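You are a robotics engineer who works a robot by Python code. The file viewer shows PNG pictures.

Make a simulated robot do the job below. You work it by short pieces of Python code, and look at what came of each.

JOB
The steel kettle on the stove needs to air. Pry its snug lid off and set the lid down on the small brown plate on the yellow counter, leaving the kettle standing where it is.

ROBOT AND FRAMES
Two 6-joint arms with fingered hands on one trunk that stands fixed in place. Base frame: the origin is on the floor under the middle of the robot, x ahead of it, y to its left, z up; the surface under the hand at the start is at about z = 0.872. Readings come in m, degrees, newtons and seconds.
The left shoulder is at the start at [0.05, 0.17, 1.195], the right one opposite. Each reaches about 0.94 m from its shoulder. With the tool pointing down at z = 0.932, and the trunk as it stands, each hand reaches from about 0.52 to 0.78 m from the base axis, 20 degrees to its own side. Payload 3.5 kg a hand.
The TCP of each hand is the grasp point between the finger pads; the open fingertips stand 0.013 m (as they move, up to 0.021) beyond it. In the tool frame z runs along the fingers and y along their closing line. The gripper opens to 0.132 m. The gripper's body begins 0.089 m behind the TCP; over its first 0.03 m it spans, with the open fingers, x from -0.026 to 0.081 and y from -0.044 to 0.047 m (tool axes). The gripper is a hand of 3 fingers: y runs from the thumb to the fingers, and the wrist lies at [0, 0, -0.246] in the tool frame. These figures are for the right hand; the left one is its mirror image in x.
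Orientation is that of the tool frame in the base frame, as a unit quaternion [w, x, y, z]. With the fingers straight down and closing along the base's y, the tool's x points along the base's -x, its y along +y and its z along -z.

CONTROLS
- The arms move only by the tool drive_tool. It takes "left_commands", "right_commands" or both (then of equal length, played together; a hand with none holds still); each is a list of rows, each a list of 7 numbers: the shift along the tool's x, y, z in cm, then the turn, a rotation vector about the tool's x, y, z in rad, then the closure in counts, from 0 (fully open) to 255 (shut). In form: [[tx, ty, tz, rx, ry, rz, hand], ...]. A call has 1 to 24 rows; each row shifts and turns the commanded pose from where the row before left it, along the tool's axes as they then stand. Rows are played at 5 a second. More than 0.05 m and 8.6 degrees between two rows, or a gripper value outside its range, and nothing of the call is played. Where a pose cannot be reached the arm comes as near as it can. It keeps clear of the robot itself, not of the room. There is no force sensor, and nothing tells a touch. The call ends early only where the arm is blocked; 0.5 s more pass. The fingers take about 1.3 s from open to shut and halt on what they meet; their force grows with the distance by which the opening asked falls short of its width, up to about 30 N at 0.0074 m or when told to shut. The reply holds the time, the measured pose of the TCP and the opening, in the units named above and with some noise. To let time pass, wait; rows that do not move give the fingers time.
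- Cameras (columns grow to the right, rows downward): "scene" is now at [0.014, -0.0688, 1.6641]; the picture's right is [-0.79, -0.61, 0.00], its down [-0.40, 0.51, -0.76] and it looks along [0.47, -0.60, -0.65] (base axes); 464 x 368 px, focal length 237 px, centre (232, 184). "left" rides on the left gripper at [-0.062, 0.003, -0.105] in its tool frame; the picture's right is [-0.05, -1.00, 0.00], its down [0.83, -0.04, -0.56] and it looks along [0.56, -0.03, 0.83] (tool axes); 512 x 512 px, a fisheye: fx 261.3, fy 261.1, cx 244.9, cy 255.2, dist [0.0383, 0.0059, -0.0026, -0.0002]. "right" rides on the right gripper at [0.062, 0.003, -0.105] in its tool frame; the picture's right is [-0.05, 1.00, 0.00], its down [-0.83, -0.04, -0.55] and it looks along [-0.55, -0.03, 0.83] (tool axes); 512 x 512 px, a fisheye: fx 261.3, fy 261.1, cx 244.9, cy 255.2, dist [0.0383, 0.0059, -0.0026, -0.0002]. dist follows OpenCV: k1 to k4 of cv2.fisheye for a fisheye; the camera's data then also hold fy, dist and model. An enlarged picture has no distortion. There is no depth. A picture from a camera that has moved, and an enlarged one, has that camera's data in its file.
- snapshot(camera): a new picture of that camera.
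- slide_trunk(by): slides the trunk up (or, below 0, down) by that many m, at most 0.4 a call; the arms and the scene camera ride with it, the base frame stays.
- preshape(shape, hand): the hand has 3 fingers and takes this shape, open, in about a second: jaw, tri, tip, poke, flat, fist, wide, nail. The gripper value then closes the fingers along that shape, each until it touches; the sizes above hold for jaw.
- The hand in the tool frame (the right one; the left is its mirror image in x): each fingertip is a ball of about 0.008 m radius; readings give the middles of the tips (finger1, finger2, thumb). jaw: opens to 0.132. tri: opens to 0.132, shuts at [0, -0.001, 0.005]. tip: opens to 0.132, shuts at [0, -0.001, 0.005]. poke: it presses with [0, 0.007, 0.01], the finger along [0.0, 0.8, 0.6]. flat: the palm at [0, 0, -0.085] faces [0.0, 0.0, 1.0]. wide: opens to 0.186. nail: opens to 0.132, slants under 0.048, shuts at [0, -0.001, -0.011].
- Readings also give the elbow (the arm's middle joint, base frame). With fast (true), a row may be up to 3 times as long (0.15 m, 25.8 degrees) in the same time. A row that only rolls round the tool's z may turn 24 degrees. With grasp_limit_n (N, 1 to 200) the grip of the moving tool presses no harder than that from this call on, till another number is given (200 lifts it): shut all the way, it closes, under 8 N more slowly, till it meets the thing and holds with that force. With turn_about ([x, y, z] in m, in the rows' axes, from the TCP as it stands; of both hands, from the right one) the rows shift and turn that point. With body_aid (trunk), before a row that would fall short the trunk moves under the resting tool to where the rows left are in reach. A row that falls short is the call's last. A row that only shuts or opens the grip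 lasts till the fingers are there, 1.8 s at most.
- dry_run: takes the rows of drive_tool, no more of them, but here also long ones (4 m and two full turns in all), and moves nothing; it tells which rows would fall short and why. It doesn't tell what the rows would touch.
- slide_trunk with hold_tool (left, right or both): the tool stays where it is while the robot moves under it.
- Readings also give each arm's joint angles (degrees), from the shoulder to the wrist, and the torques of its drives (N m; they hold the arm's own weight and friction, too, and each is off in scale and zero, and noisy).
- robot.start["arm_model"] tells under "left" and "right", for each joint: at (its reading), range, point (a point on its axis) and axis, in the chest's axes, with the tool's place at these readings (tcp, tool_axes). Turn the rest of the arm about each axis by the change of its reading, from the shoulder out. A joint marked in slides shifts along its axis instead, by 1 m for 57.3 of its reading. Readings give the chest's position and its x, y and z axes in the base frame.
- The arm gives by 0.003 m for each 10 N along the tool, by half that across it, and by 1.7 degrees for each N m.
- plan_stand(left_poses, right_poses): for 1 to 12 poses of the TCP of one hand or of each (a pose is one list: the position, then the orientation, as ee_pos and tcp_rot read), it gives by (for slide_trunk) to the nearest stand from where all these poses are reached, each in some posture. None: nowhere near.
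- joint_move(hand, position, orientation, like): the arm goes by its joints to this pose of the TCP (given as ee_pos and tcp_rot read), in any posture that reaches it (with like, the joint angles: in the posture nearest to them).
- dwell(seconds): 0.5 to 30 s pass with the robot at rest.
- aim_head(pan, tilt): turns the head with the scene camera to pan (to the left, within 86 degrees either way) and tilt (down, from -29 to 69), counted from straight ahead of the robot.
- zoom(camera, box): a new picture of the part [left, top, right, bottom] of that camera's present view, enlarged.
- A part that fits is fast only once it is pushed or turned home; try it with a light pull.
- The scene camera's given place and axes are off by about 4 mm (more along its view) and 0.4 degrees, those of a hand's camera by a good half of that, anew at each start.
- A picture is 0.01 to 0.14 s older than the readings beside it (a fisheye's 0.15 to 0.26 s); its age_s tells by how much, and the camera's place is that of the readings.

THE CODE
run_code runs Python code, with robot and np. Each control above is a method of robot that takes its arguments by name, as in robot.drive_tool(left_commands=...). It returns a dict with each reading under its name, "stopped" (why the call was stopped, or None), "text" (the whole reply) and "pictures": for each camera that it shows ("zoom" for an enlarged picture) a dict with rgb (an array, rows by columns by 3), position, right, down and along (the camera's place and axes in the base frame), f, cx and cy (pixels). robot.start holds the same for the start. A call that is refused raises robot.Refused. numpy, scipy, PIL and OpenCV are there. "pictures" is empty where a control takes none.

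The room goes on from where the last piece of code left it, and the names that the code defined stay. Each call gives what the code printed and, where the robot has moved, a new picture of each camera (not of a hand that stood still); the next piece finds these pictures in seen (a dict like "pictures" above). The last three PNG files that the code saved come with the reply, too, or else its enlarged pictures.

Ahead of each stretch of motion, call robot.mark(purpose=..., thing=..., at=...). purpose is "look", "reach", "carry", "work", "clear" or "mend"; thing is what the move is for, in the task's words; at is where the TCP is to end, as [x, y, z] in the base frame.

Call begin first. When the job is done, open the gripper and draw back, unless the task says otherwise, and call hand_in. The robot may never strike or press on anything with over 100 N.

Request:
begin()

```text
The code runs in /workdir/runs/start0.
time_s: 0.0
left_ee_pos: [0.5765, -0.0456, 1.1933]
left_tcp_rot: [0.0, 0.0, 1.0, 0.0]
left_gripper_width: 0.132
left_shape: jaw
left_fingertips: [[-0.0117, 0.0746, 0.0048], [0.0121, 0.0741, 0.0057], [-0.0004, -0.0754, 0.0046]]
left_joint angles: [-22.1, 113.3, 0.0, 11.5, 0.0, -113.3, 112.1]
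left_joint torques: [-0.52, 14.06, 0.5, 9.45, -0.01, -0.06, -0.01]
left_elbow: [0.4907, -0.0123, 1.4029]
right_ee_pos: [0.4274, -0.5496, 1.1918]
right_tcp_rot: [0.0, -0.001, 1.0, 0.0]
right_gripper_width: 0.1321
right_shape: jaw
right_fingertips: [[0.0123, 0.0738, 0.0047], [-0.0128, 0.0738, 0.0054], [-0.0004, -0.0748, 0.0042]]
right_joint angles: [45.2, 114.6, 0.0, 9.6, 0.0, -114.6, -135.2]
right_joint torques: [-0.06, 11.63, -0.21, 9.9, -0.04, -0.07, 0.02]
right_elbow: [0.3617, -0.4849, 1.3983]
trunk travel left (down, up): [-0.68, 0.03]
chest position: [0.0012, -0.0011, 1.1943]
chest axes: [[1.0, 0.0, -0.0008], [0.0, 1.0, 0.0007], [0.0008, -0.0007, 1.0]]
head pan, tilt: [-52.1, 40.4]
at 0 s; pictures: scene, right, left
```

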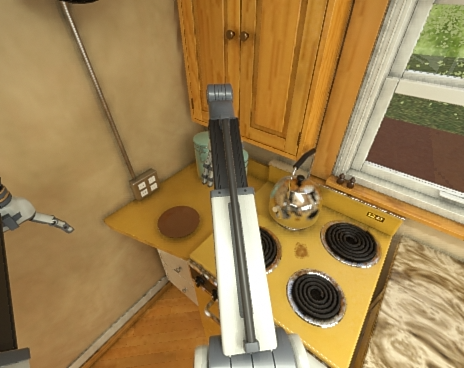

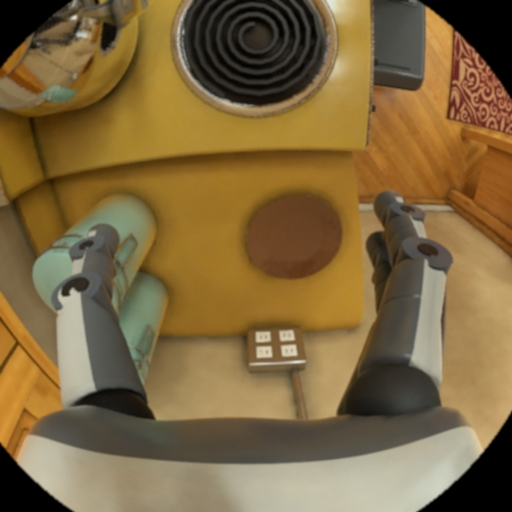

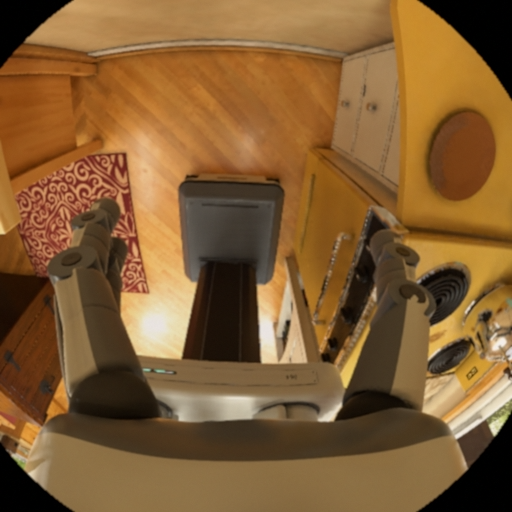

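```python
import json
print(robot.start.keys())
print(json.dumps(robot.start["arm_model"], default=lambda o: o.tolist() if hasattr(o,'tolist') else str(o)))
for k,p in robot.start['pictures'].items():
    print(k,{a:(b if a!='rgb' else b.shape) for a,b in p.items()})
z1=robot.zoom(camera="scene", box=[255,140,345,240])
print(z1['text'])
z2=robot.zoom(camera="scene", box=[140,180,220,260])
z3=robot.zoom(camera="right", box=[0,0,170,170])
```

```text
dict_keys(['stopped', 'text', 'time_s', 'left_ee_pos', 'left_tcp_rot', 'left_gripper_width', 'left_shape', 'left_fingertips', 'left_joint angles', 'left_joint torques', 'left_elbow', 'right_ee_pos', 'right_tcp_rot', 'right_gripper_width', 'right_shape', 'right_fingertips', 'right_joint angles', 'right_joint torques', 'right_elbow', 'trunk travel left (down, up)', 'chest position', 'chest axes', 'head pan, tilt', 'pictures', 'arm_model'])
{"left": {"at": [-22.15, 113.29, 0.0, 11.46, 0.0, -113.29, 112.15], "range": [[-107.0, 107.0], [38.0, 138.0], [0.0, 0.0], [0.0, 16.0], [-164.0, 164.0], [-115.0, 115.0], [-172.0, 172.0]], "point": [[0.0491, 0.1708, -0.1293], [0.049, 0.1709, 0.0007], [0.3042, 0.0671, 0.1195], [0.4913, -0.0091, 0.2067], [0.4913, -0.0091, 0.2067], [0.5764, -0.0437, 0.2464], [0.5764, -0.0437, 0.1814]], "axis": [[-0.0008, 0.0007, 1.0], [-0.377, -0.9262, 0.0004], [0.0, 0.0, 0.0], [0.8504, -0.346, 0.3963], [-0.8504, 0.346, -0.3963], [-0.377, -0.9262, 0.0003], [-0.0008, 0.0007, 1.0]], "slides": [false, false, false, true, false, false, false], "tcp": [0.5766, -0.0438, 0.0], "tool_axes": [[-1.0, 0.0, -0.0008], [0.0, 1.0, -0.0007], [0.0008, -0.0007, -1.0]]}, "right": {"at": [45.18, 114.65, 0.0, 9.61, 0.0, -114.64, -135.18], "range": [[-107.0, 107.0], [38.0, 138.0], [0.0, 0.0], [0.0, 16.0], [-164.0, 164.0], [-115.0, 115.0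], [-172.0, 172.0]], "point": [[0.0491, -0.1692, -0.1291], [0.049, -0.1691, 0.0009], [0.2411, -0.3624, 0.1263], [0.3613, -0.4834, 0.2048], [0.3613, -0.4834, 0.2048], [0.4254, -0.5478, 0.2466], [0.4254, -0.5479, 0.1816]], "axis": [[0.0008, -0.0007, -1.0], [-0.7093, -0.7049, 0.0], [0.0, 0.0, 0.0], [0.6404, -0.6444, 0.418], [0.6404, -0.6444, 0.418], [-0.7093, -0.7049, 0.0], [0.0008, -0.0008, -1.0]], "slides": [false, false, false, true, false, false, false], "tcp": [0.4256, -0.548, 0.0002], "tool_axes": [[-1.0, 0.0, -0.0008], [0.0, 1.0, -0.0008], [0.0008, -0.0008, -1.0]]}}
scene {'position': array([ 0.014 , -0.0688,  1.6641]), 'right': array([-7.887e-01, -6.148e-01,  2.000e-04]), 'down': array([-0.3992,  0.5119, -0.7607]), 'along': array([ 0.4676, -0.6   , -0.6491]), 'f': 237.2, 'cx': 232.0, 'cy': 184.0, 'age_s': 0.084, 'rgb': (368, 464, 3)}
right {'position': array([ 0.3673, -0.5467,  1.297 ]), 'right': array([5.280e-02, 9.986e-01, 8.000e-04]), 'down': array([ 0.831 , -0.0444,  0.5546]), 'along': array([ 0.5538, -0.0286, -0.8321]), 'f': 261.3, 'cx': 244.9, 'cy': 255.2, 'fy': 261.1, 'dist': array([ 0.0383,  0.0059, -0.0026, -0.0002]), 'model': 'fisheye', 'age_s': 0.207, 'rgb': (512, 512, 3)}
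left {'position': array([ 0.6385, -0.0417,  1.2987]), 'right': array([ 5.080e-02, -9.987e-01,  2.000e-04]), 'down': array([-0.8309, -0.0422,  0.5548]), 'along': array([-0.5541, -0.0283, -0.832 ]), 'f': 261.3, 'cx': 244.9, 'cy': 255.2, 'fy': 261.1, 'dist': array([ 0.0383,  0.0059, -0.0026, -0.0002]), 'model': 'fisheye', 'age_s': 0.23, 'rgb': (512, 512, 3)}
3.68 times; it has an f, cx and cy of its own
at 0 s; pictures: 002_zoom.png, 003_zoom.png, 004_zoom.png
```

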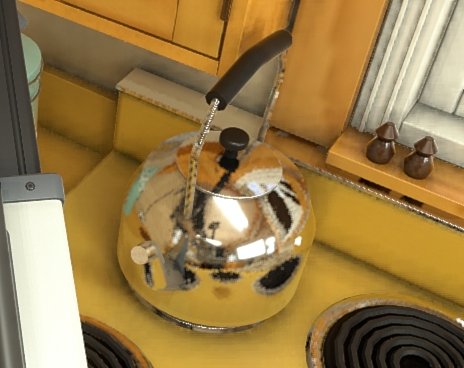

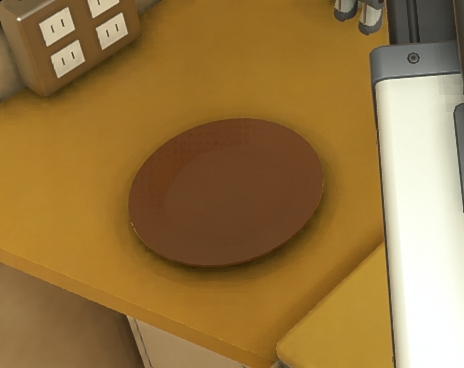

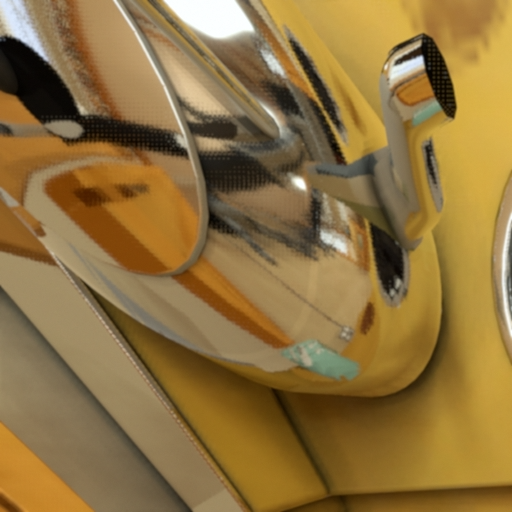

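```python
from PIL import Image
import cv2
def save(p,name,s=2):
    im=Image.fromarray(p['rgb'].astype(np.uint8)); im=im.resize((int(im.width*s),int(im.height*s)),Image.LANCZOS); im.save(name)
za=robot.zoom(camera="scene", box=[264,142,338,201])['pictures']['zoom']
zb=robot.zoom(camera="left", box=[420,270,512,400])['pictures']['zoom']
zc=robot.zoom(camera="scene", box=[255,172,335,236])['pictures']['zoom']
save(za,'za.png',2.5);save(zb,'zb.png',2);save(zc,'zc.png',2.5)
for p in (za,zb,zc): print({a:(b if a!='rgb' else b.shape) for a,b in p.items()})
```

```text
{'position': array([ 0.014 , -0.0688,  1.6641]), 'right': array([-7.887e-01, -6.148e-01,  2.000e-04]), 'down': array([-0.3992,  0.5119, -0.7607]), 'along': array([ 0.4676, -0.6   , -0.6491]), 'f': 1479.7, 'cx': -198.4, 'cy': 262.0, 'age_s': 0.084, 'rgb': (368, 464, 3)}
{'position': array([ 0.6385, -0.0417,  1.2987]), 'right': array([ 5.080e-02, -9.987e-01,  2.000e-04]), 'down': array([-0.8309, -0.0422,  0.5548]), 'along': array([-0.5541, -0.0283, -0.832 ]), 'f': 521.0, 'cx': -403.8, 'cy': -9.7, 'age_s': 0.23, 'rgb': (512, 512, 3)}
{'position': array([ 0.014 , -0.0688,  1.6641]), 'right': array([-7.887e-01, -6.148e-01,  2.000e-04]), 'down': array([-0.3992,  0.5119, -0.7607]), 'along': array([ 0.4676, -0.6   , -0.6491]), 'f': 1364.1, 'cx': -130.2, 'cy': 69.0, 'age_s': 0.084, 'rgb': (368, 464, 3)}
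at 0 s; pictures: za.png, zb.png, zc.png
```

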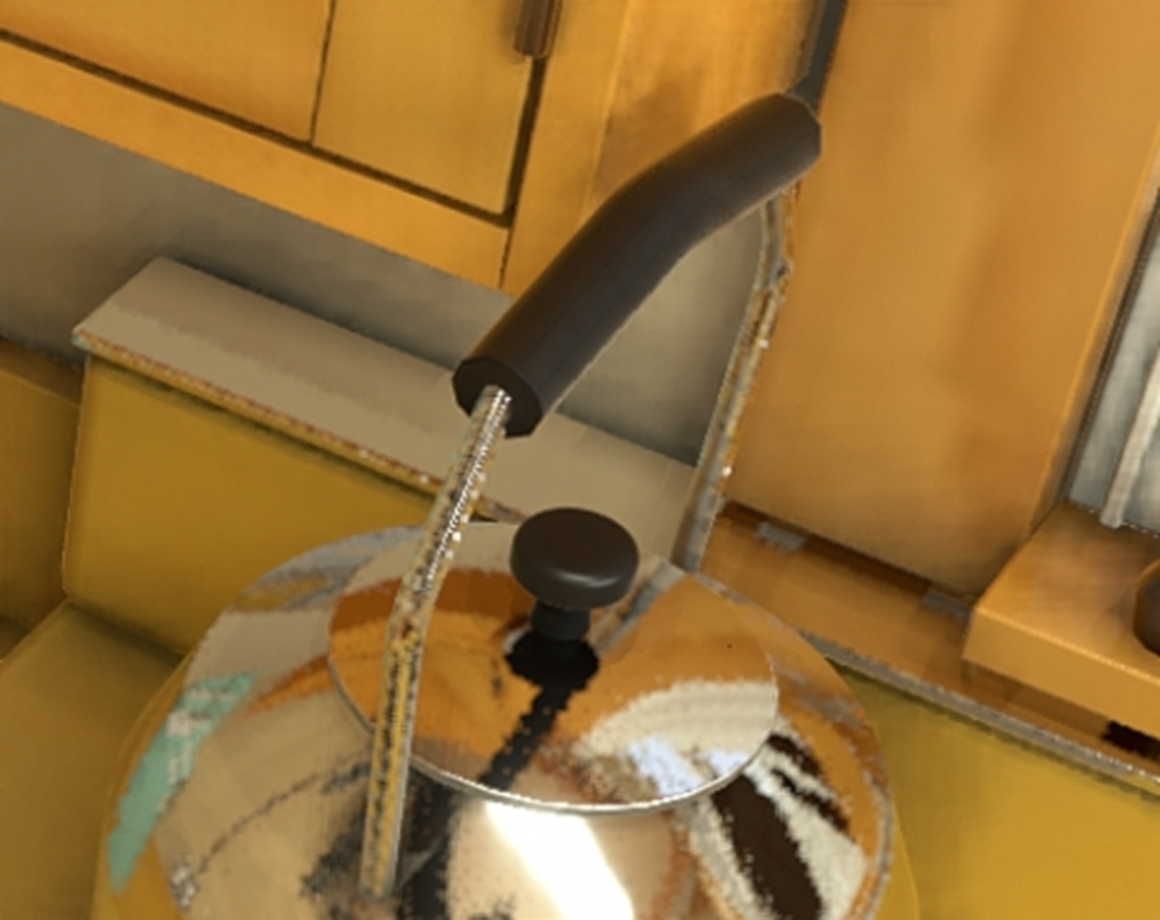

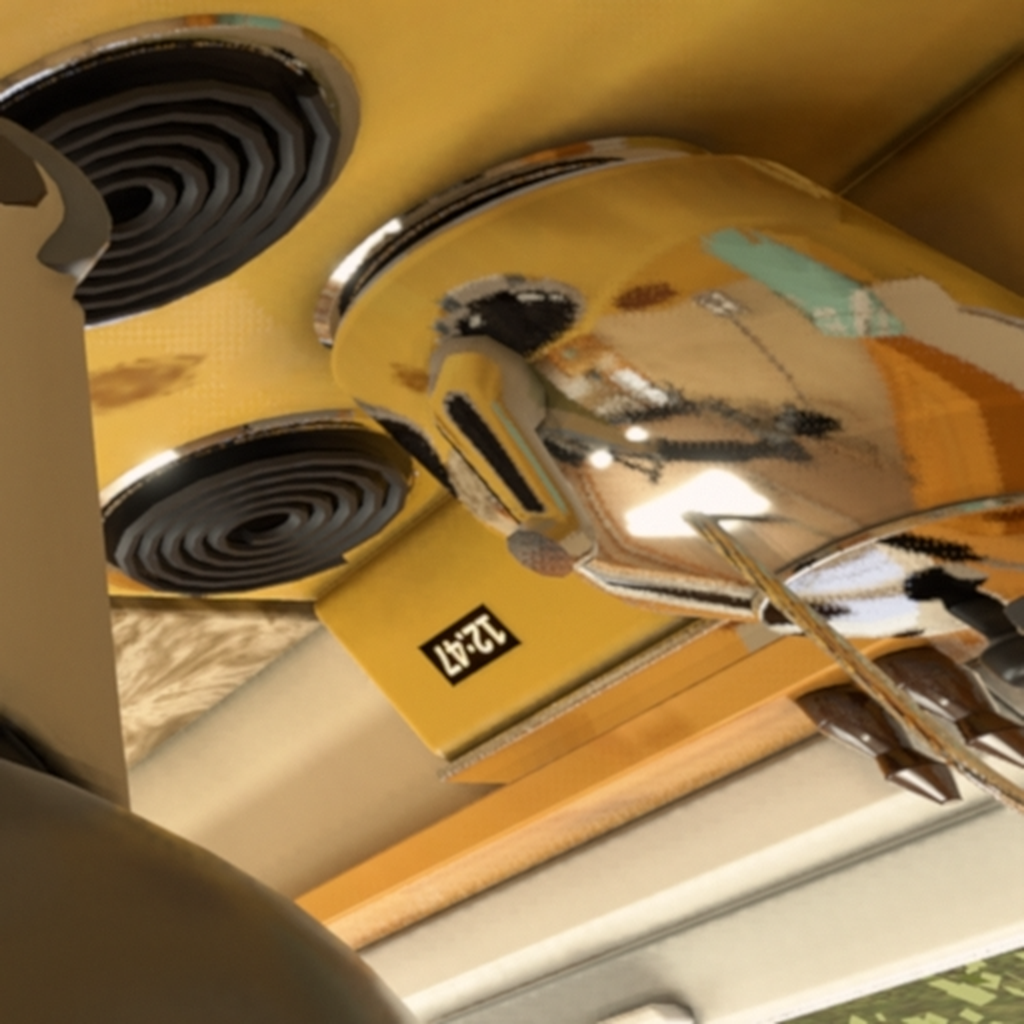

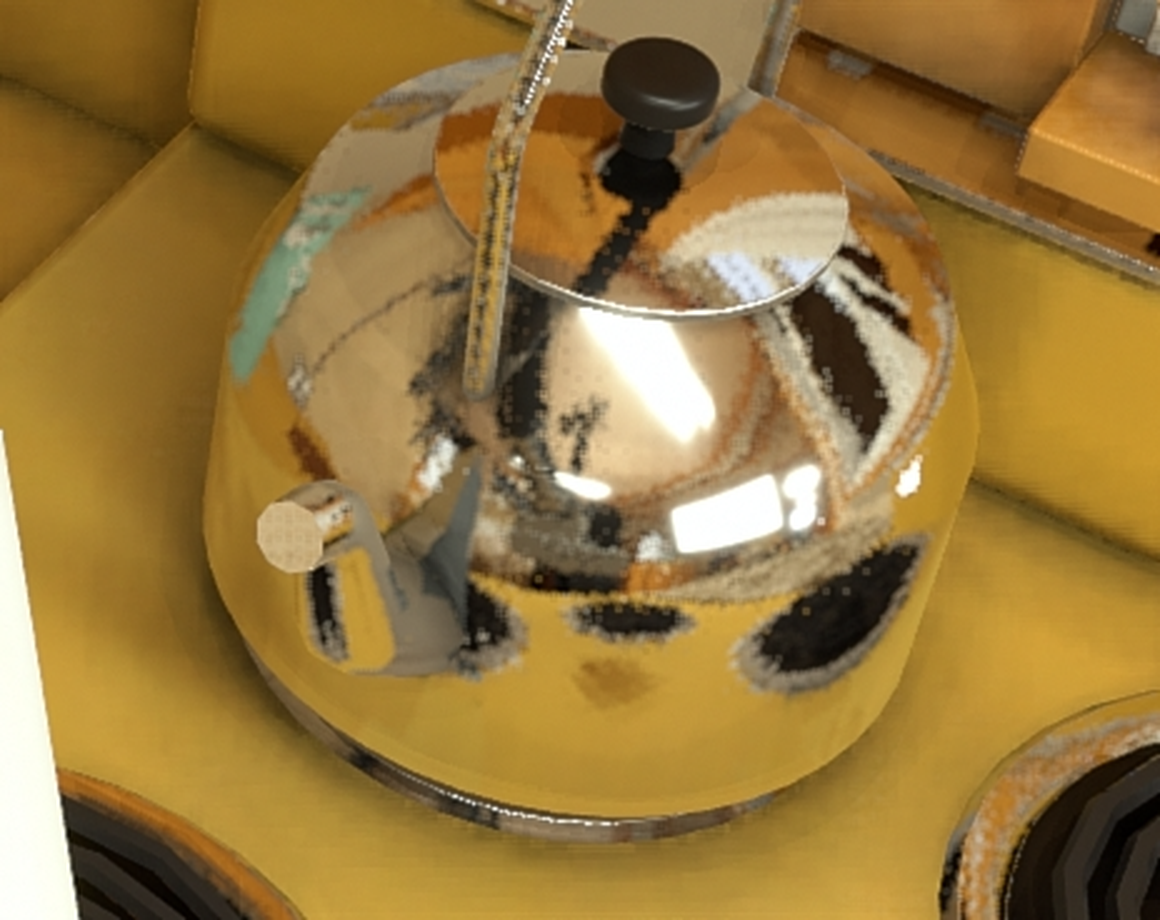

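```python
def ray(p,u,v):
    if p.get('model')=='fisheye':
        K=np.array([[p['f'],0,p['cx']],[0,p['fy'],p['cy']],[0,0,1.]])
        xd=(u-p['cx'])/p['f']; yd=(v-p['cy'])/p['fy']; td=np.hypot(xd,yd); k=p['dist']; t=td
        for _ in range(30):
            f=t*(1+k[0]*t**2+k[1]*t**4+k[2]*t**6+k[3]*t**8)-td
            df=1+3*k[0]*t**2+5*k[1]*t**4+7*k[2]*t**6+9*k[3]*t**8
            t-=f/df
        d=np.array([np.sin(t)*xd/td,np.sin(t)*yd/td,np.cos(t)])
    else:
        d=np.array([(u-p['cx'])/p['f'],(v-p['cy'])/p['f'],1.])
    w=d[0]*np.array(p['right'])+d[1]*np.array(p['down'])+d[2]*np.array(p['along'])
    return np.array(p['position']),w/np.linalg.norm(w)
def proj(p,X):
    X=np.atleast_2d(X)-np.array(p['position'])
    c=np.stack([X@np.array(p['right']),X@np.array(p['down']),X@np.array(p['along'])],1)
    if p.get('model')=='fisheye':
        r=np.hypot(c[:,0],c[:,1]); t=np.arctan2(r,c[:,2]); k=p['dist']
        td=t*(1+k[0]*t**2+k[1]*t**4+k[2]*t**6+k[3]*t**8)
        return np.stack([p['cx']+p['f']*td*c[:,0]/r,p['cy']+p['fy']*td*c[:,1]/r],1)
    return np.stack([p['cx']+p['f']*c[:,0]/c[:,2],p['cy']+p['f']*c[:,1]/c[:,2]],1)
def tri(rs):
    A=np.zeros((3,3));b=np.zeros(3)
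    for o,d in rs:
        M=np.eye(3)-np.outer(d,d);A+=M;b+=M@o
    X=np.linalg.solve(A,b)
    return X,[round(float(np.linalg.norm(np.cross(X-o,d))),4) for o,d in rs]
def onz(r,z):
    o,d=r; return o+d*(z-o[2])/d[2]
np.set_printoptions(precision=4,suppress=True)
zr=z3['pictures']['zoom']; zp=z2['pictures']['zoom']
print('spout',tri([ray(zc,290/2.5,537/2.5),ray(zb,270,276.5),ray(zr,437,76)]))
print('foot',tri([ray(zc,480/2.5,395/2.5),ray(zb,697/2,520/2)]))
S=robot.start['pictures']
print('plate',tri([ray(zp,227,192),ray(S['right'],294,236),ray(S['left'],462,155)]))
for z in (1.0,1.03,1.05,1.07,1.09): print(z,onz(ray(za,574/2.5,548/2.5),z))
zd=robot.zoom(camera="right", box=[0,0,100,100])['pictures']['zoom']
ze=robot.zoom(camera="left", box=[462,320,512,400])['pictures']['zoom']
save(zd,'zd.png',2);save(ze,'ze.png',2)
save(S['scene'],'s.png',3)
```

```text
spout (array([ 0.2434, -0.6049,  1.0746]), [0.0048, 0.0033, 0.0035])
foot (array([ 0.2385, -0.6918,  1.0577]), [0.0041, 0.0041])
plate (array([ 0.6119, -0.4649,  0.8721]), [0.0039, 0.0017, 0.0027])
1.0 [ 0.2799 -0.9083  1.    ]
1.03 [ 0.2678 -0.8704  1.03  ]
1.05 [ 0.2598 -0.8451  1.05  ]
1.07 [ 0.2518 -0.8198  1.07  ]
1.09 [ 0.2438 -0.7945  1.09  ]
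at 0 s; pictures: zd.png, ze.png, s.png
```

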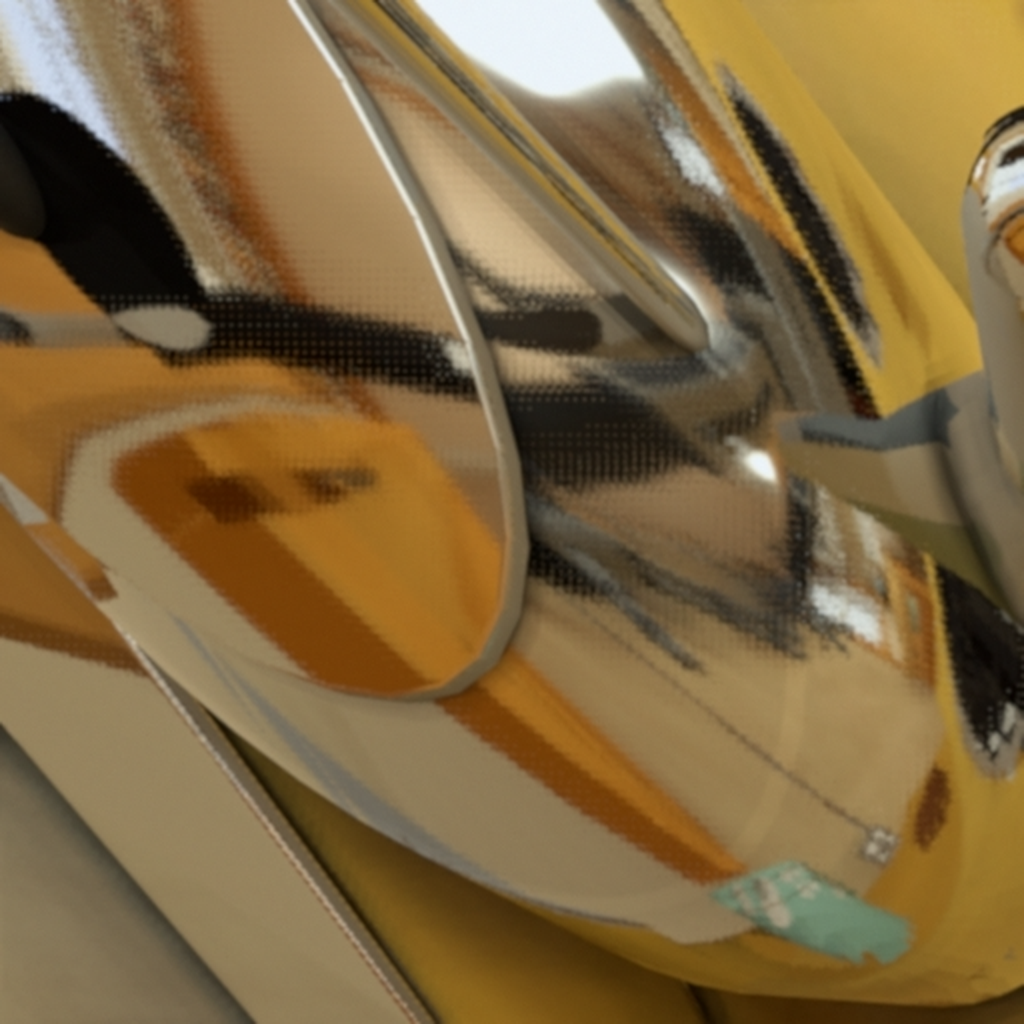

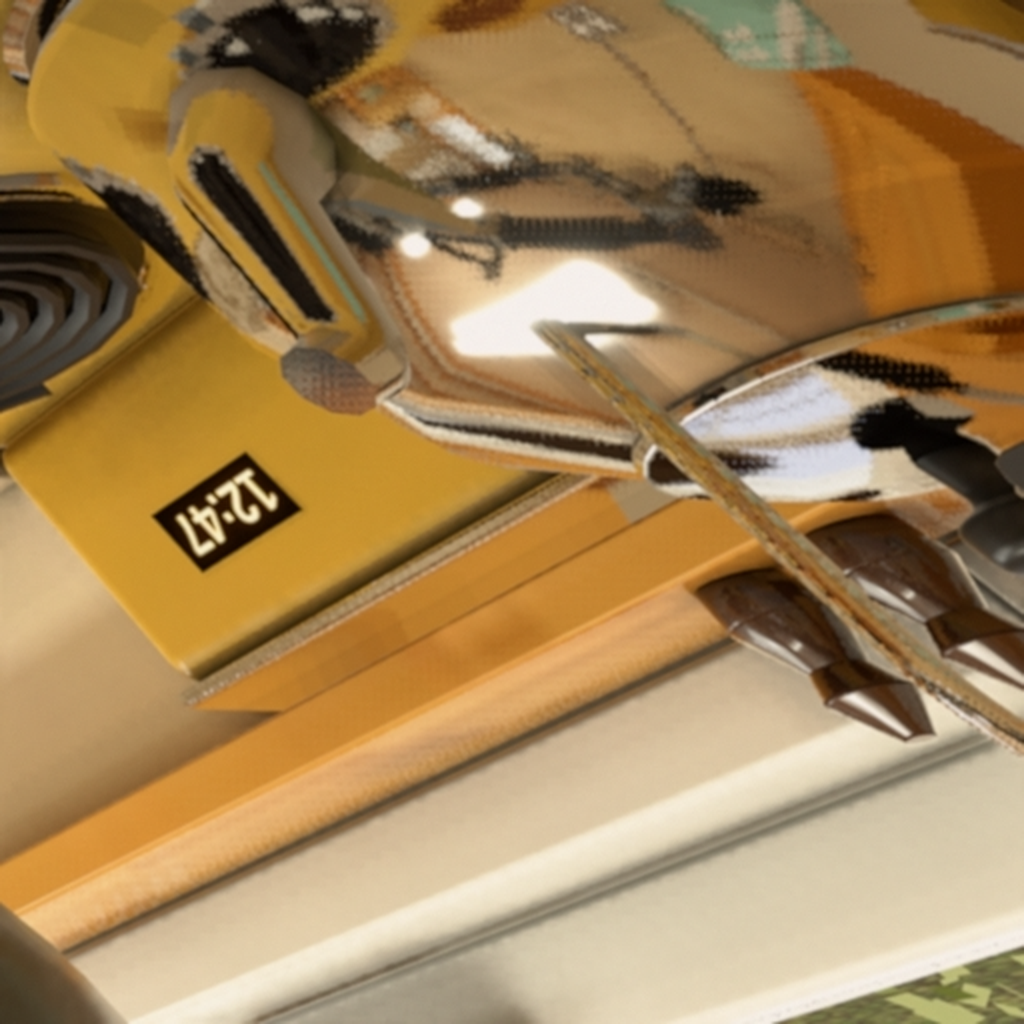

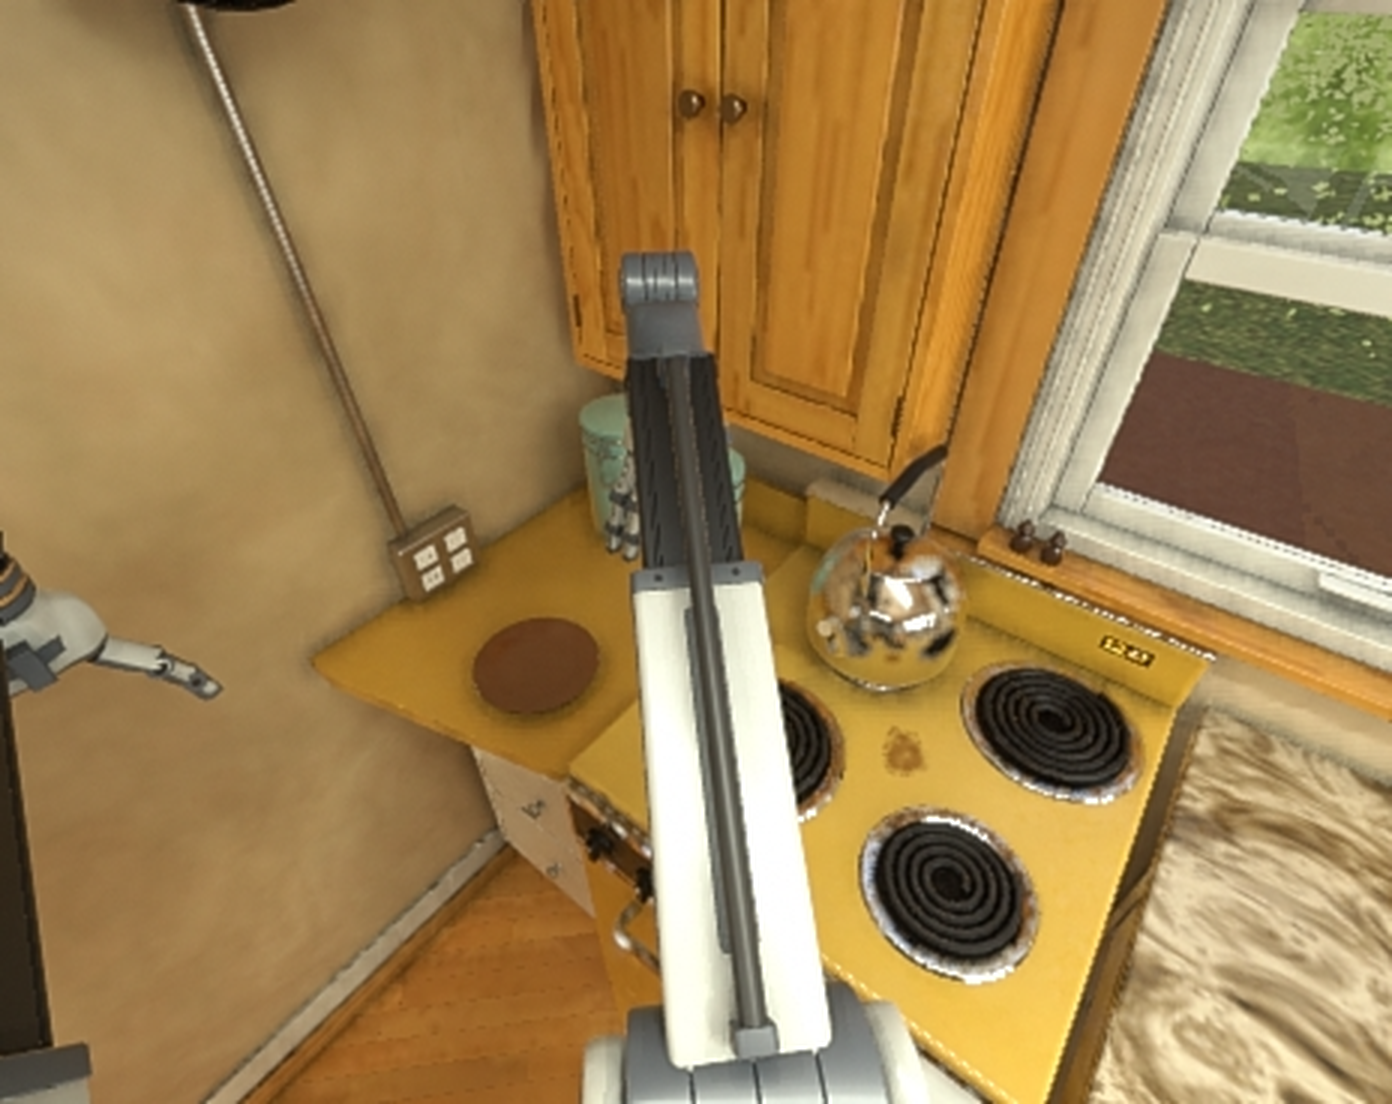

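```python
from scipy.optimize import least_squares
obs=[(za,2.5,[(328,655),(345,708),(420,770),(480,797),(560,810),(620,810),(680,798),(735,772),(770,730),(778,690),(765,645)]),
(zd,2,[(298,0),(350,90),(415,210),(470,320),(505,430),(520,540),(505,620),(470,680),(400,695),(310,680)]),
(ze,2,[(645,470),(660,440),(720,395),(800,355),(880,328),(960,308),(1020,300)])]
def res(x):
    r=[]
    for p,s,pts in obs:
        for u,v in pts:
            X=onz(ray(p,u/s,v/s),x[2]); r.append(np.hypot(*(X[:2]-x[:2]))-x[3])
    return np.array(r)
f=least_squares(res,[0.24,-0.77,1.08,0.06]);print(f.x,res(f.x))
print('foot',tri([ray(zc,480/2.5,395/2.5),ray(ze,545/2,325/2),ray(zd,700/2,335/2)]))
print('stem base',tri([ray(za,557/2.5,635/2.5),ray(ze,945/2,455/2)]))
def onplane(r,p0,n):
    o,d=r; return o+d*((np.array(p0)-o)@n)/(d@n)
c=f.x
nn=np.array([c[0]-.014,c[1]+.0688,0]);nn/=np.linalg.norm(nn)
for name,uv in dict(knobtop=(574,545),knobL=(511,558),knobR=(638,562),stemL=(532,618),stemR=(590,622),stembase=(559,628)).items():
    print(name,onplane(ray(za,uv[0]/2.5,uv[1]/2.5),c[:3],nn))
for name,uv in dict(h0=(497,397),hm=(650,215),h1=(795,125),k0=(405,620),f0=(378,890),k1=(780,265),f1=(685,570)).items():
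    print(name,onplane(ray(za,uv[0]/2.5,uv[1]/2.5),c[:3],np.array([1.,-0.02,0])))
```

```text
[ 0.2373 -0.7734  1.078   0.0559] [ 0.0002  0.0048  0.0072  0.0082  0.0067  0.0058  0.0042  0.0026  0.0002
 -0.0018 -0.004  -0.0065 -0.0067 -0.0059 -0.0038 -0.0025 -0.0013 -0.0006
  0.0013  0.0012  0.0018 -0.0033 -0.0044 -0.0036 -0.0007  0.0002  0.0009
 -0.    ]
foot (array([ 0.24  , -0.6971,  1.0536]), [0.0048, 0.0041, 0.0043])
stem base (array([ 0.236 , -0.7685,  1.0886]), [0.0041, 0.0041])
knobtop [ 0.2373 -0.7734  1.1076]
knobL [ 0.2503 -0.7693  1.0997]
knobR [ 0.2227 -0.778   1.1066]
stemL [ 0.2426 -0.7717  1.0831]
stemR [ 0.2298 -0.7758  1.0857]
stembase [ 0.2362 -0.7737  1.0819]
h0 [ 0.2387 -0.703   1.192 ]
hm [ 0.2374 -0.7711  1.2033]
h1 [ 0.2356 -0.8574  1.1845]
k0 [ 0.2392 -0.6774  1.1464]
f0 [ 0.2389 -0.6951  1.0512]
k1 [ 0.2353 -0.8752  1.1344]
f1 [ 0.2355 -0.8643  1.0423]
at 0 s; pictures: none, as the robot has not moved
```

```python
zf=robot.zoom(camera="right", box=[0,180,220,460])['pictures']['zoom']
zg=robot.zoom(camera="scene", box=[180,90,340,217])['pictures']['zoom']
save(zf,'zf.png',2);save(zg,'zg.png',2.5);save(S['right'],'r.png',2.5)
```

```text
at 0 s; pictures: zf.png, zg.png, r.png
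```

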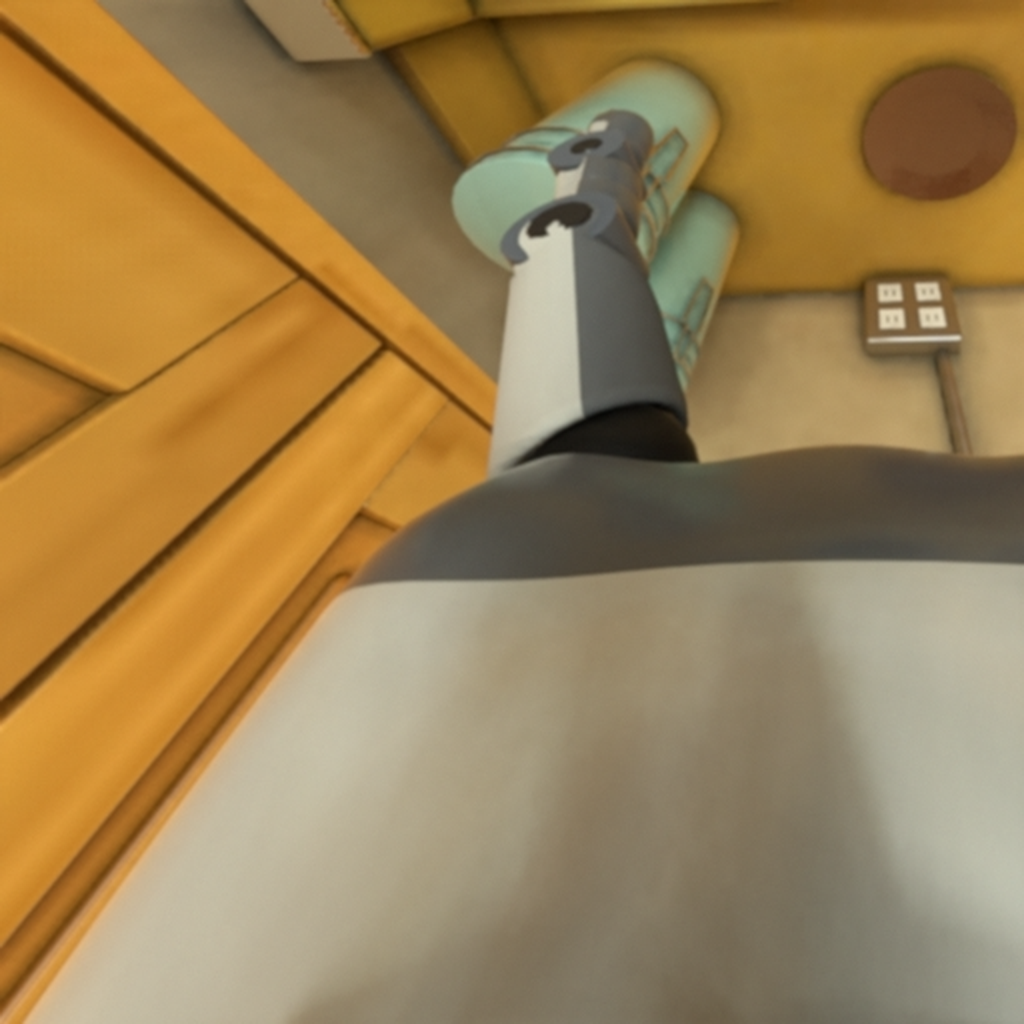

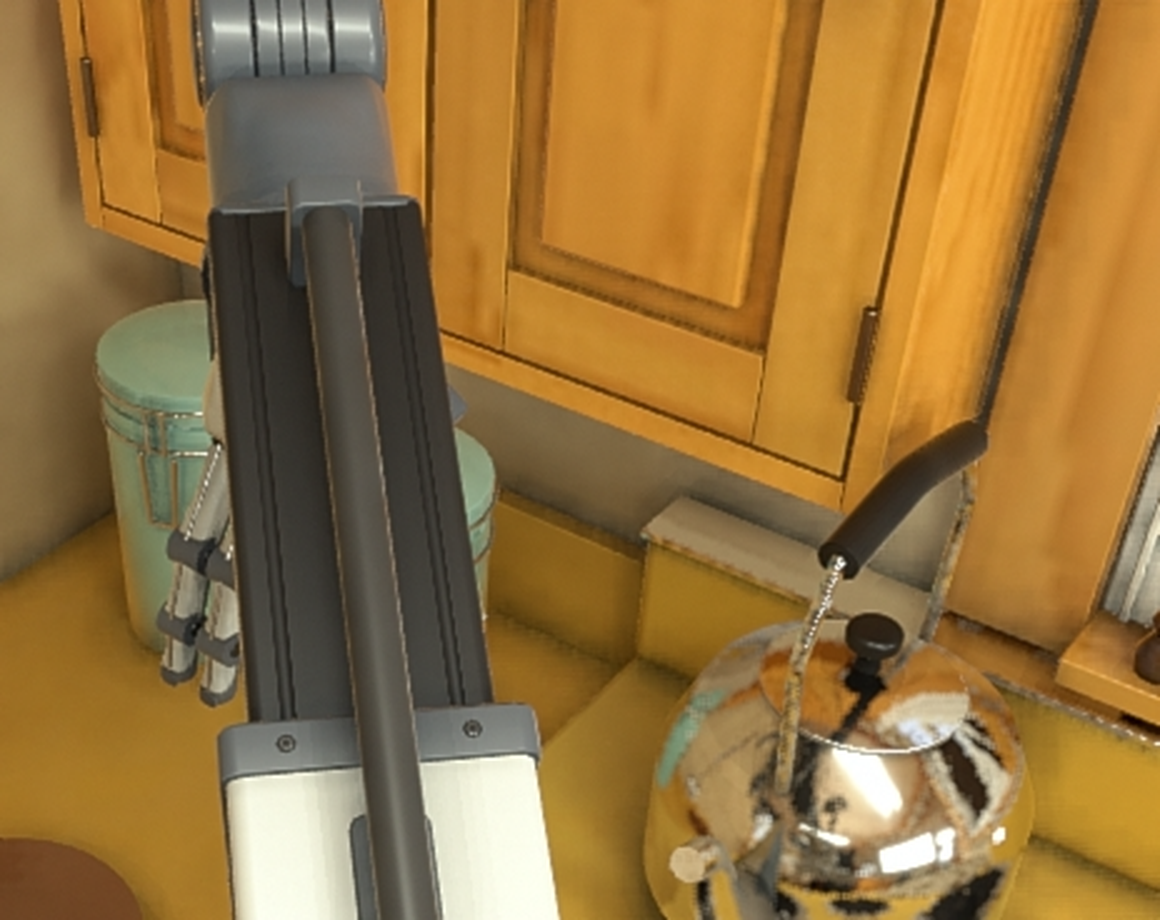

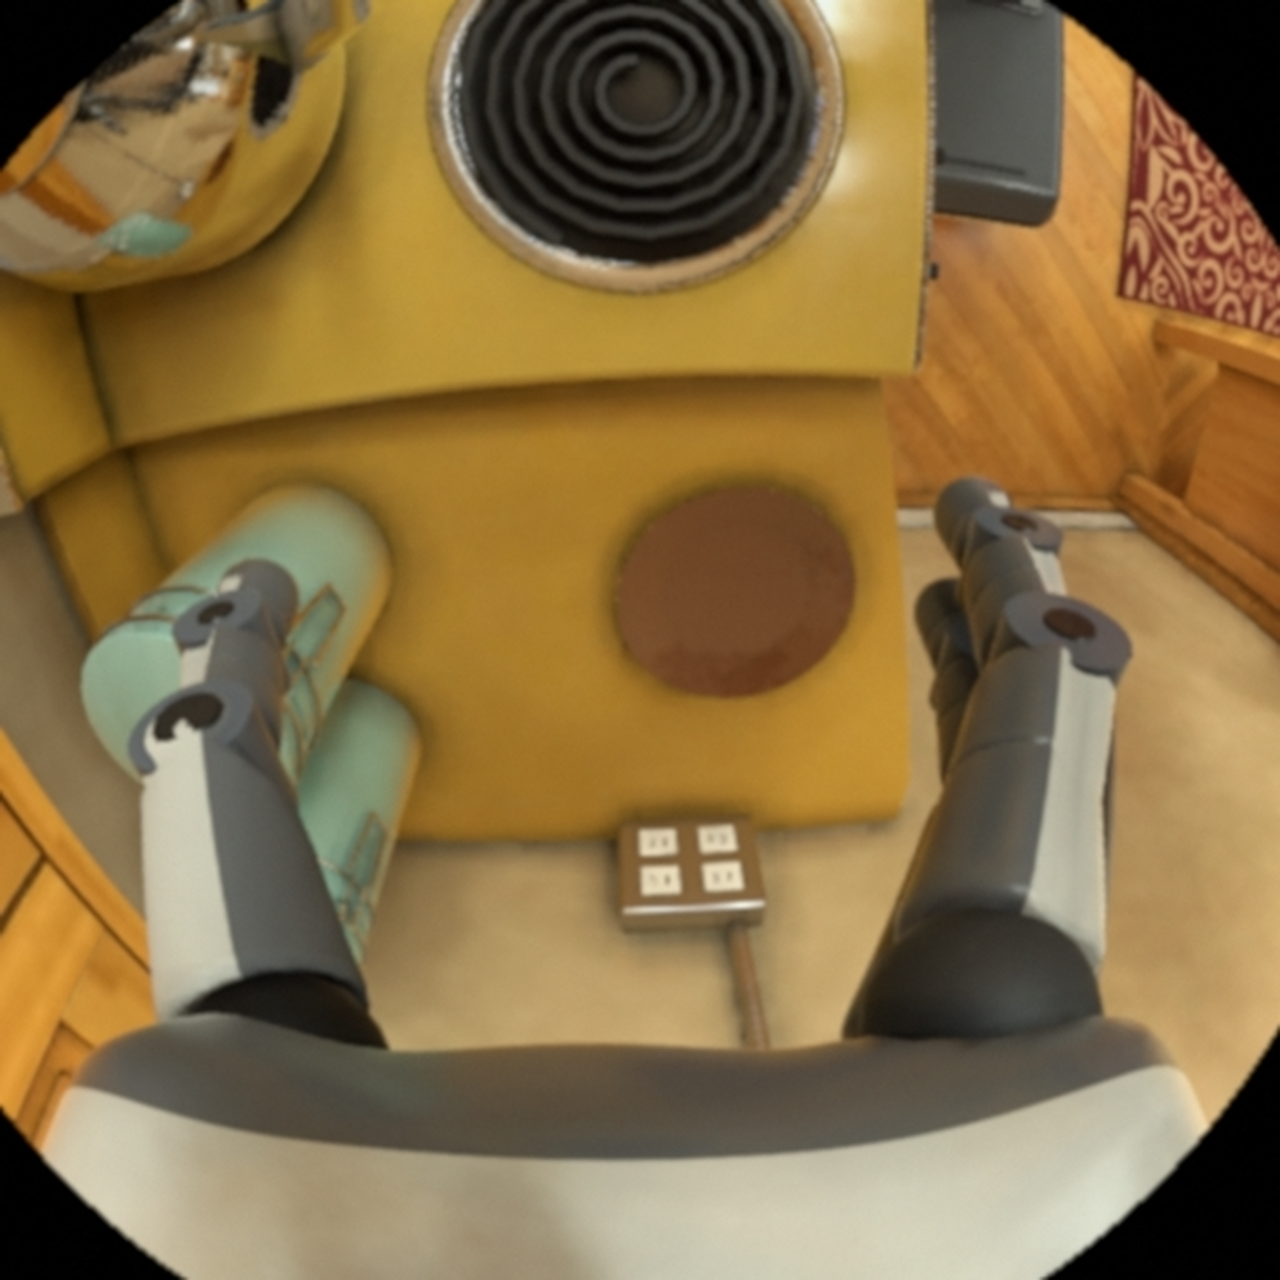

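```python
R_=S['right']
print('door corner',tri([ray(zg,502/2.5,351/2.5),ray(zf,301/2,275/2)]))
print('door corner2',tri([ray(zg,508/2.5,269/2.5),ray(zf,128/2,390/2)]))
print('stove back corner',tri([ray(zg,637/2.5,656/2.5),ray(zf,474/2,18/2)]))
print('stove back top',tri([ray(zg,643/2.5,535/2.5),ray(zf,370/2,56/2)]))
print('stove back top2',tri([ray(zg,686/2.5,496/2.5),ray(zf,297/2,60/2)]))
print('stove front corner',tri([ray(zp,277,352),ray(R_,917/2.5,372/2.5)]))
cab,_=tri([ray(zg,502/2.5,351/2.5),ray(zf,301/2,275/2)])
for uv in [(840,512),(88,222),(940,0)]: print('cab',onplane(ray(zg,uv[0]/2.5,uv[1]/2.5),cab,np.array([0,1.,0])))
print('can',tri([ray(zg,462/2.5,428/2.5),ray(zf,470/2,170/2)]))
for uv in [(900,815),(400,840),(880,380),(390,560),(310,485),(617,600),(853,580),(750,487),(730,696)]: print(uv,onz(ray(R_,uv[0]/2.5,uv[1]/2.5),0.872))
from scipy.spatial.transform import Rotation as Rot, Slerp
def q2R(q): return Rot.from_quat([q[1],q[2],q[3],q[0]])
def R2q(R): x,y,z,w=R.as_quat(); return [w,x,y,z]
def ori(az,tilt,hand='right',roll=0):
    a,t=np.radians([az,tilt])
    z=np.array([np.cos(a)*np.cos(t),np.sin(a)*np.cos(t),-np.sin(t)])
    up=np.array([np.cos(a)*np.sin(t),np.sin(a)*np.sin(t),np.cos(t)])
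    x=up if hand=='right' else -up
    return Rot.from_matrix(np.stack([x,np.cross(z,x),z],1))*Rot.from_rotvec([0,0,np.radians(roll)])
def pose(p,R): return list(map(float,p))+R2q(R)
K=np.array([0.237,-0.773,1.10])
for az in (-180,-160,-150,-140,-30,-15,0):
    for t in (20,35):
        print(az,t,robot.plan_stand(right_poses=[pose(K,ori(az,t))])['text'])
for P in ([0.238,-0.71,1.195],[0.238,-0.74,1.2],[0.24,-0.68,1.14]):
    for az in (-80,-100):
        print('L',P,az,robot.plan_stand(left_poses=[pose(P,ori(az,10,'left'))])['text'])
```

```text
door corner (array([ 0.4783, -0.7739,  1.1881]), [0.0024, 0.0024])
door corner2 (array([ 0.4831, -0.7836,  1.2309]), [0.0014, 0.0014])
stove back corner (array([ 0.4504, -0.9366,  0.8783]), [0.0036, 0.0036])
stove back top (array([ 0.4479, -0.9158,  0.9991]), [0.0041, 0.0041])
stove back top2 (array([ 0.4461, -0.9665,  1.0038]), [0.0038, 0.0038])
stove front corner (array([ 0.4382, -0.3582,  0.8988]), [0.0023, 0.0023])
cab [ 0.2685 -0.7739  1.1679]
cab [ 0.8011 -0.7739  1.1676]
cab [ 0.272  -0.7739  1.4201]
can (array([ 0.4184, -0.6501,  1.2168]), [0.004, 0.004])
(900, 815) [ 0.8912 -0.2693  0.872 ]
(400, 840) [ 0.8964 -0.8006  0.872 ]
(880, 380) [ 0.4521 -0.3711  0.872 ]
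(390, 560) [ 0.5709 -0.7242  0.872 ]
(310, 485) [ 0.505  -0.7734  0.872 ]
(617, 600) [ 0.616  -0.5559  0.872 ]
(853, 580) [ 0.6064 -0.3735  0.872 ]
(750, 487) [ 0.5292 -0.459   0.872 ]
(730, 696) [ 0.7141 -0.4654  0.872 ]
-180 20 by: None
-180 35 by: None
-160 20 by: None
-160 35 by: 0.0
-150 20 by: 0.0
-150 35 by: 0.0
-140 20 by: 0.0
-140 35 by: 0.0
-30 20 by: 0.0
-30 35 by: 0.0
-15 20 by: 0.0
-15 35 by: 0.0
0 20 by: 0.0
0 35 by: 0.0
L [0.238, -0.71, 1.195] -80 by: None
L [0.238, -0.71, 1.195] -100 by: None
L [0.238, -0.74, 1.2] -80 by: None
L [0.238, -0.74, 1.2] -100 by: None
L [0.24, -0.68, 1.14] -80 by: None
L [0.24, -0.68, 1.14] -100 by: None
at 0 s; pictures: scene
```

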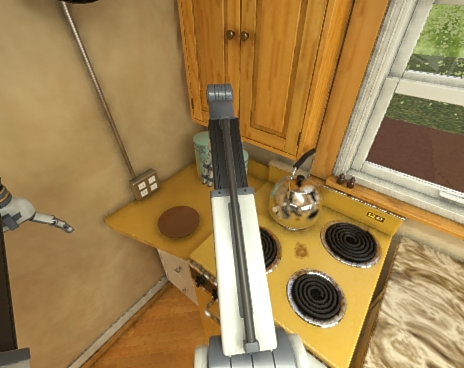

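```python
for P in ([0.238,-0.70,1.19],[0.243,-0.61,1.07],[0.24,-0.68,1.05],[0.30,-0.6,1.1],[0.30,-0.5,1.1],[0.4,-0.5,1.1]):
    for az,t in ((-78,5),(-100,10),(-120,10),(-90,30)):
        a=robot.plan_stand(left_poses=[pose(P,ori(az,t,'left'))])['text']
        b=robot.plan_stand(left_poses=[pose(P,ori(az,t,'left'))],right_poses=[pose(K,ori(0,25))])['text']
        print('L',P,az,t,a,'|',b)
```

```text
L [0.238, -0.7, 1.19] -78 5 by: None | by: None
L [0.238, -0.7, 1.19] -100 10 by: None | by: None
L [0.238, -0.7, 1.19] -120 10 by: None | by: None
L [0.238, -0.7, 1.19] -90 30 by: None | by: None
L [0.243, -0.61, 1.07] -78 5 by: -0.4 | by: None
L [0.243, -0.61, 1.07] -100 10 by: None | by: None
L [0.243, -0.61, 1.07] -120 10 by: 0.0 | by: 0.0
L [0.243, -0.61, 1.07] -90 30 by: None | by: None
L [0.24, -0.68, 1.05] -78 5 by: None | by: None
L [0.24, -0.68, 1.05] -100 10 by: None | by: None
L [0.24, -0.68, 1.05] -120 10 by: None | by: None
L [0.24, -0.68, 1.05] -90 30 by: None | by: None
L [0.3, -0.6, 1.1] -78 5 by: -0.4 | by: None
L [0.3, -0.6, 1.1] -100 10 by: 0.0 | by: 0.0
L [0.3, -0.6, 1.1] -120 10 by: None | by: None
L [0.3, -0.6, 1.1] -90 30 by: None | by: None
L [0.3, -0.5, 1.1] -78 5 by: 0.0 | by: 0.0
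L [0.3, -0.5, 1.1] -100 10 by: 0.0 | by: 0.0
L [0.3, -0.5, 1.1] -120 10 by: 0.0 | by: 0.0
L [0.3, -0.5, 1.1] -90 30 by: 0.0 | by: 0.0
L [0.4, -0.5, 1.1] -78 5 by: 0.0 | by: 0.0
L [0.4, -0.5, 1.1] -100 10 by: 0.0 | by: 0.0
L [0.4, -0.5, 1.1] -120 10 by: 0.0 | by: 0.0
L [0.4, -0.5, 1.1] -90 30 by: 0.0 | by: 0.0
at 0 s; pictures: scene
```

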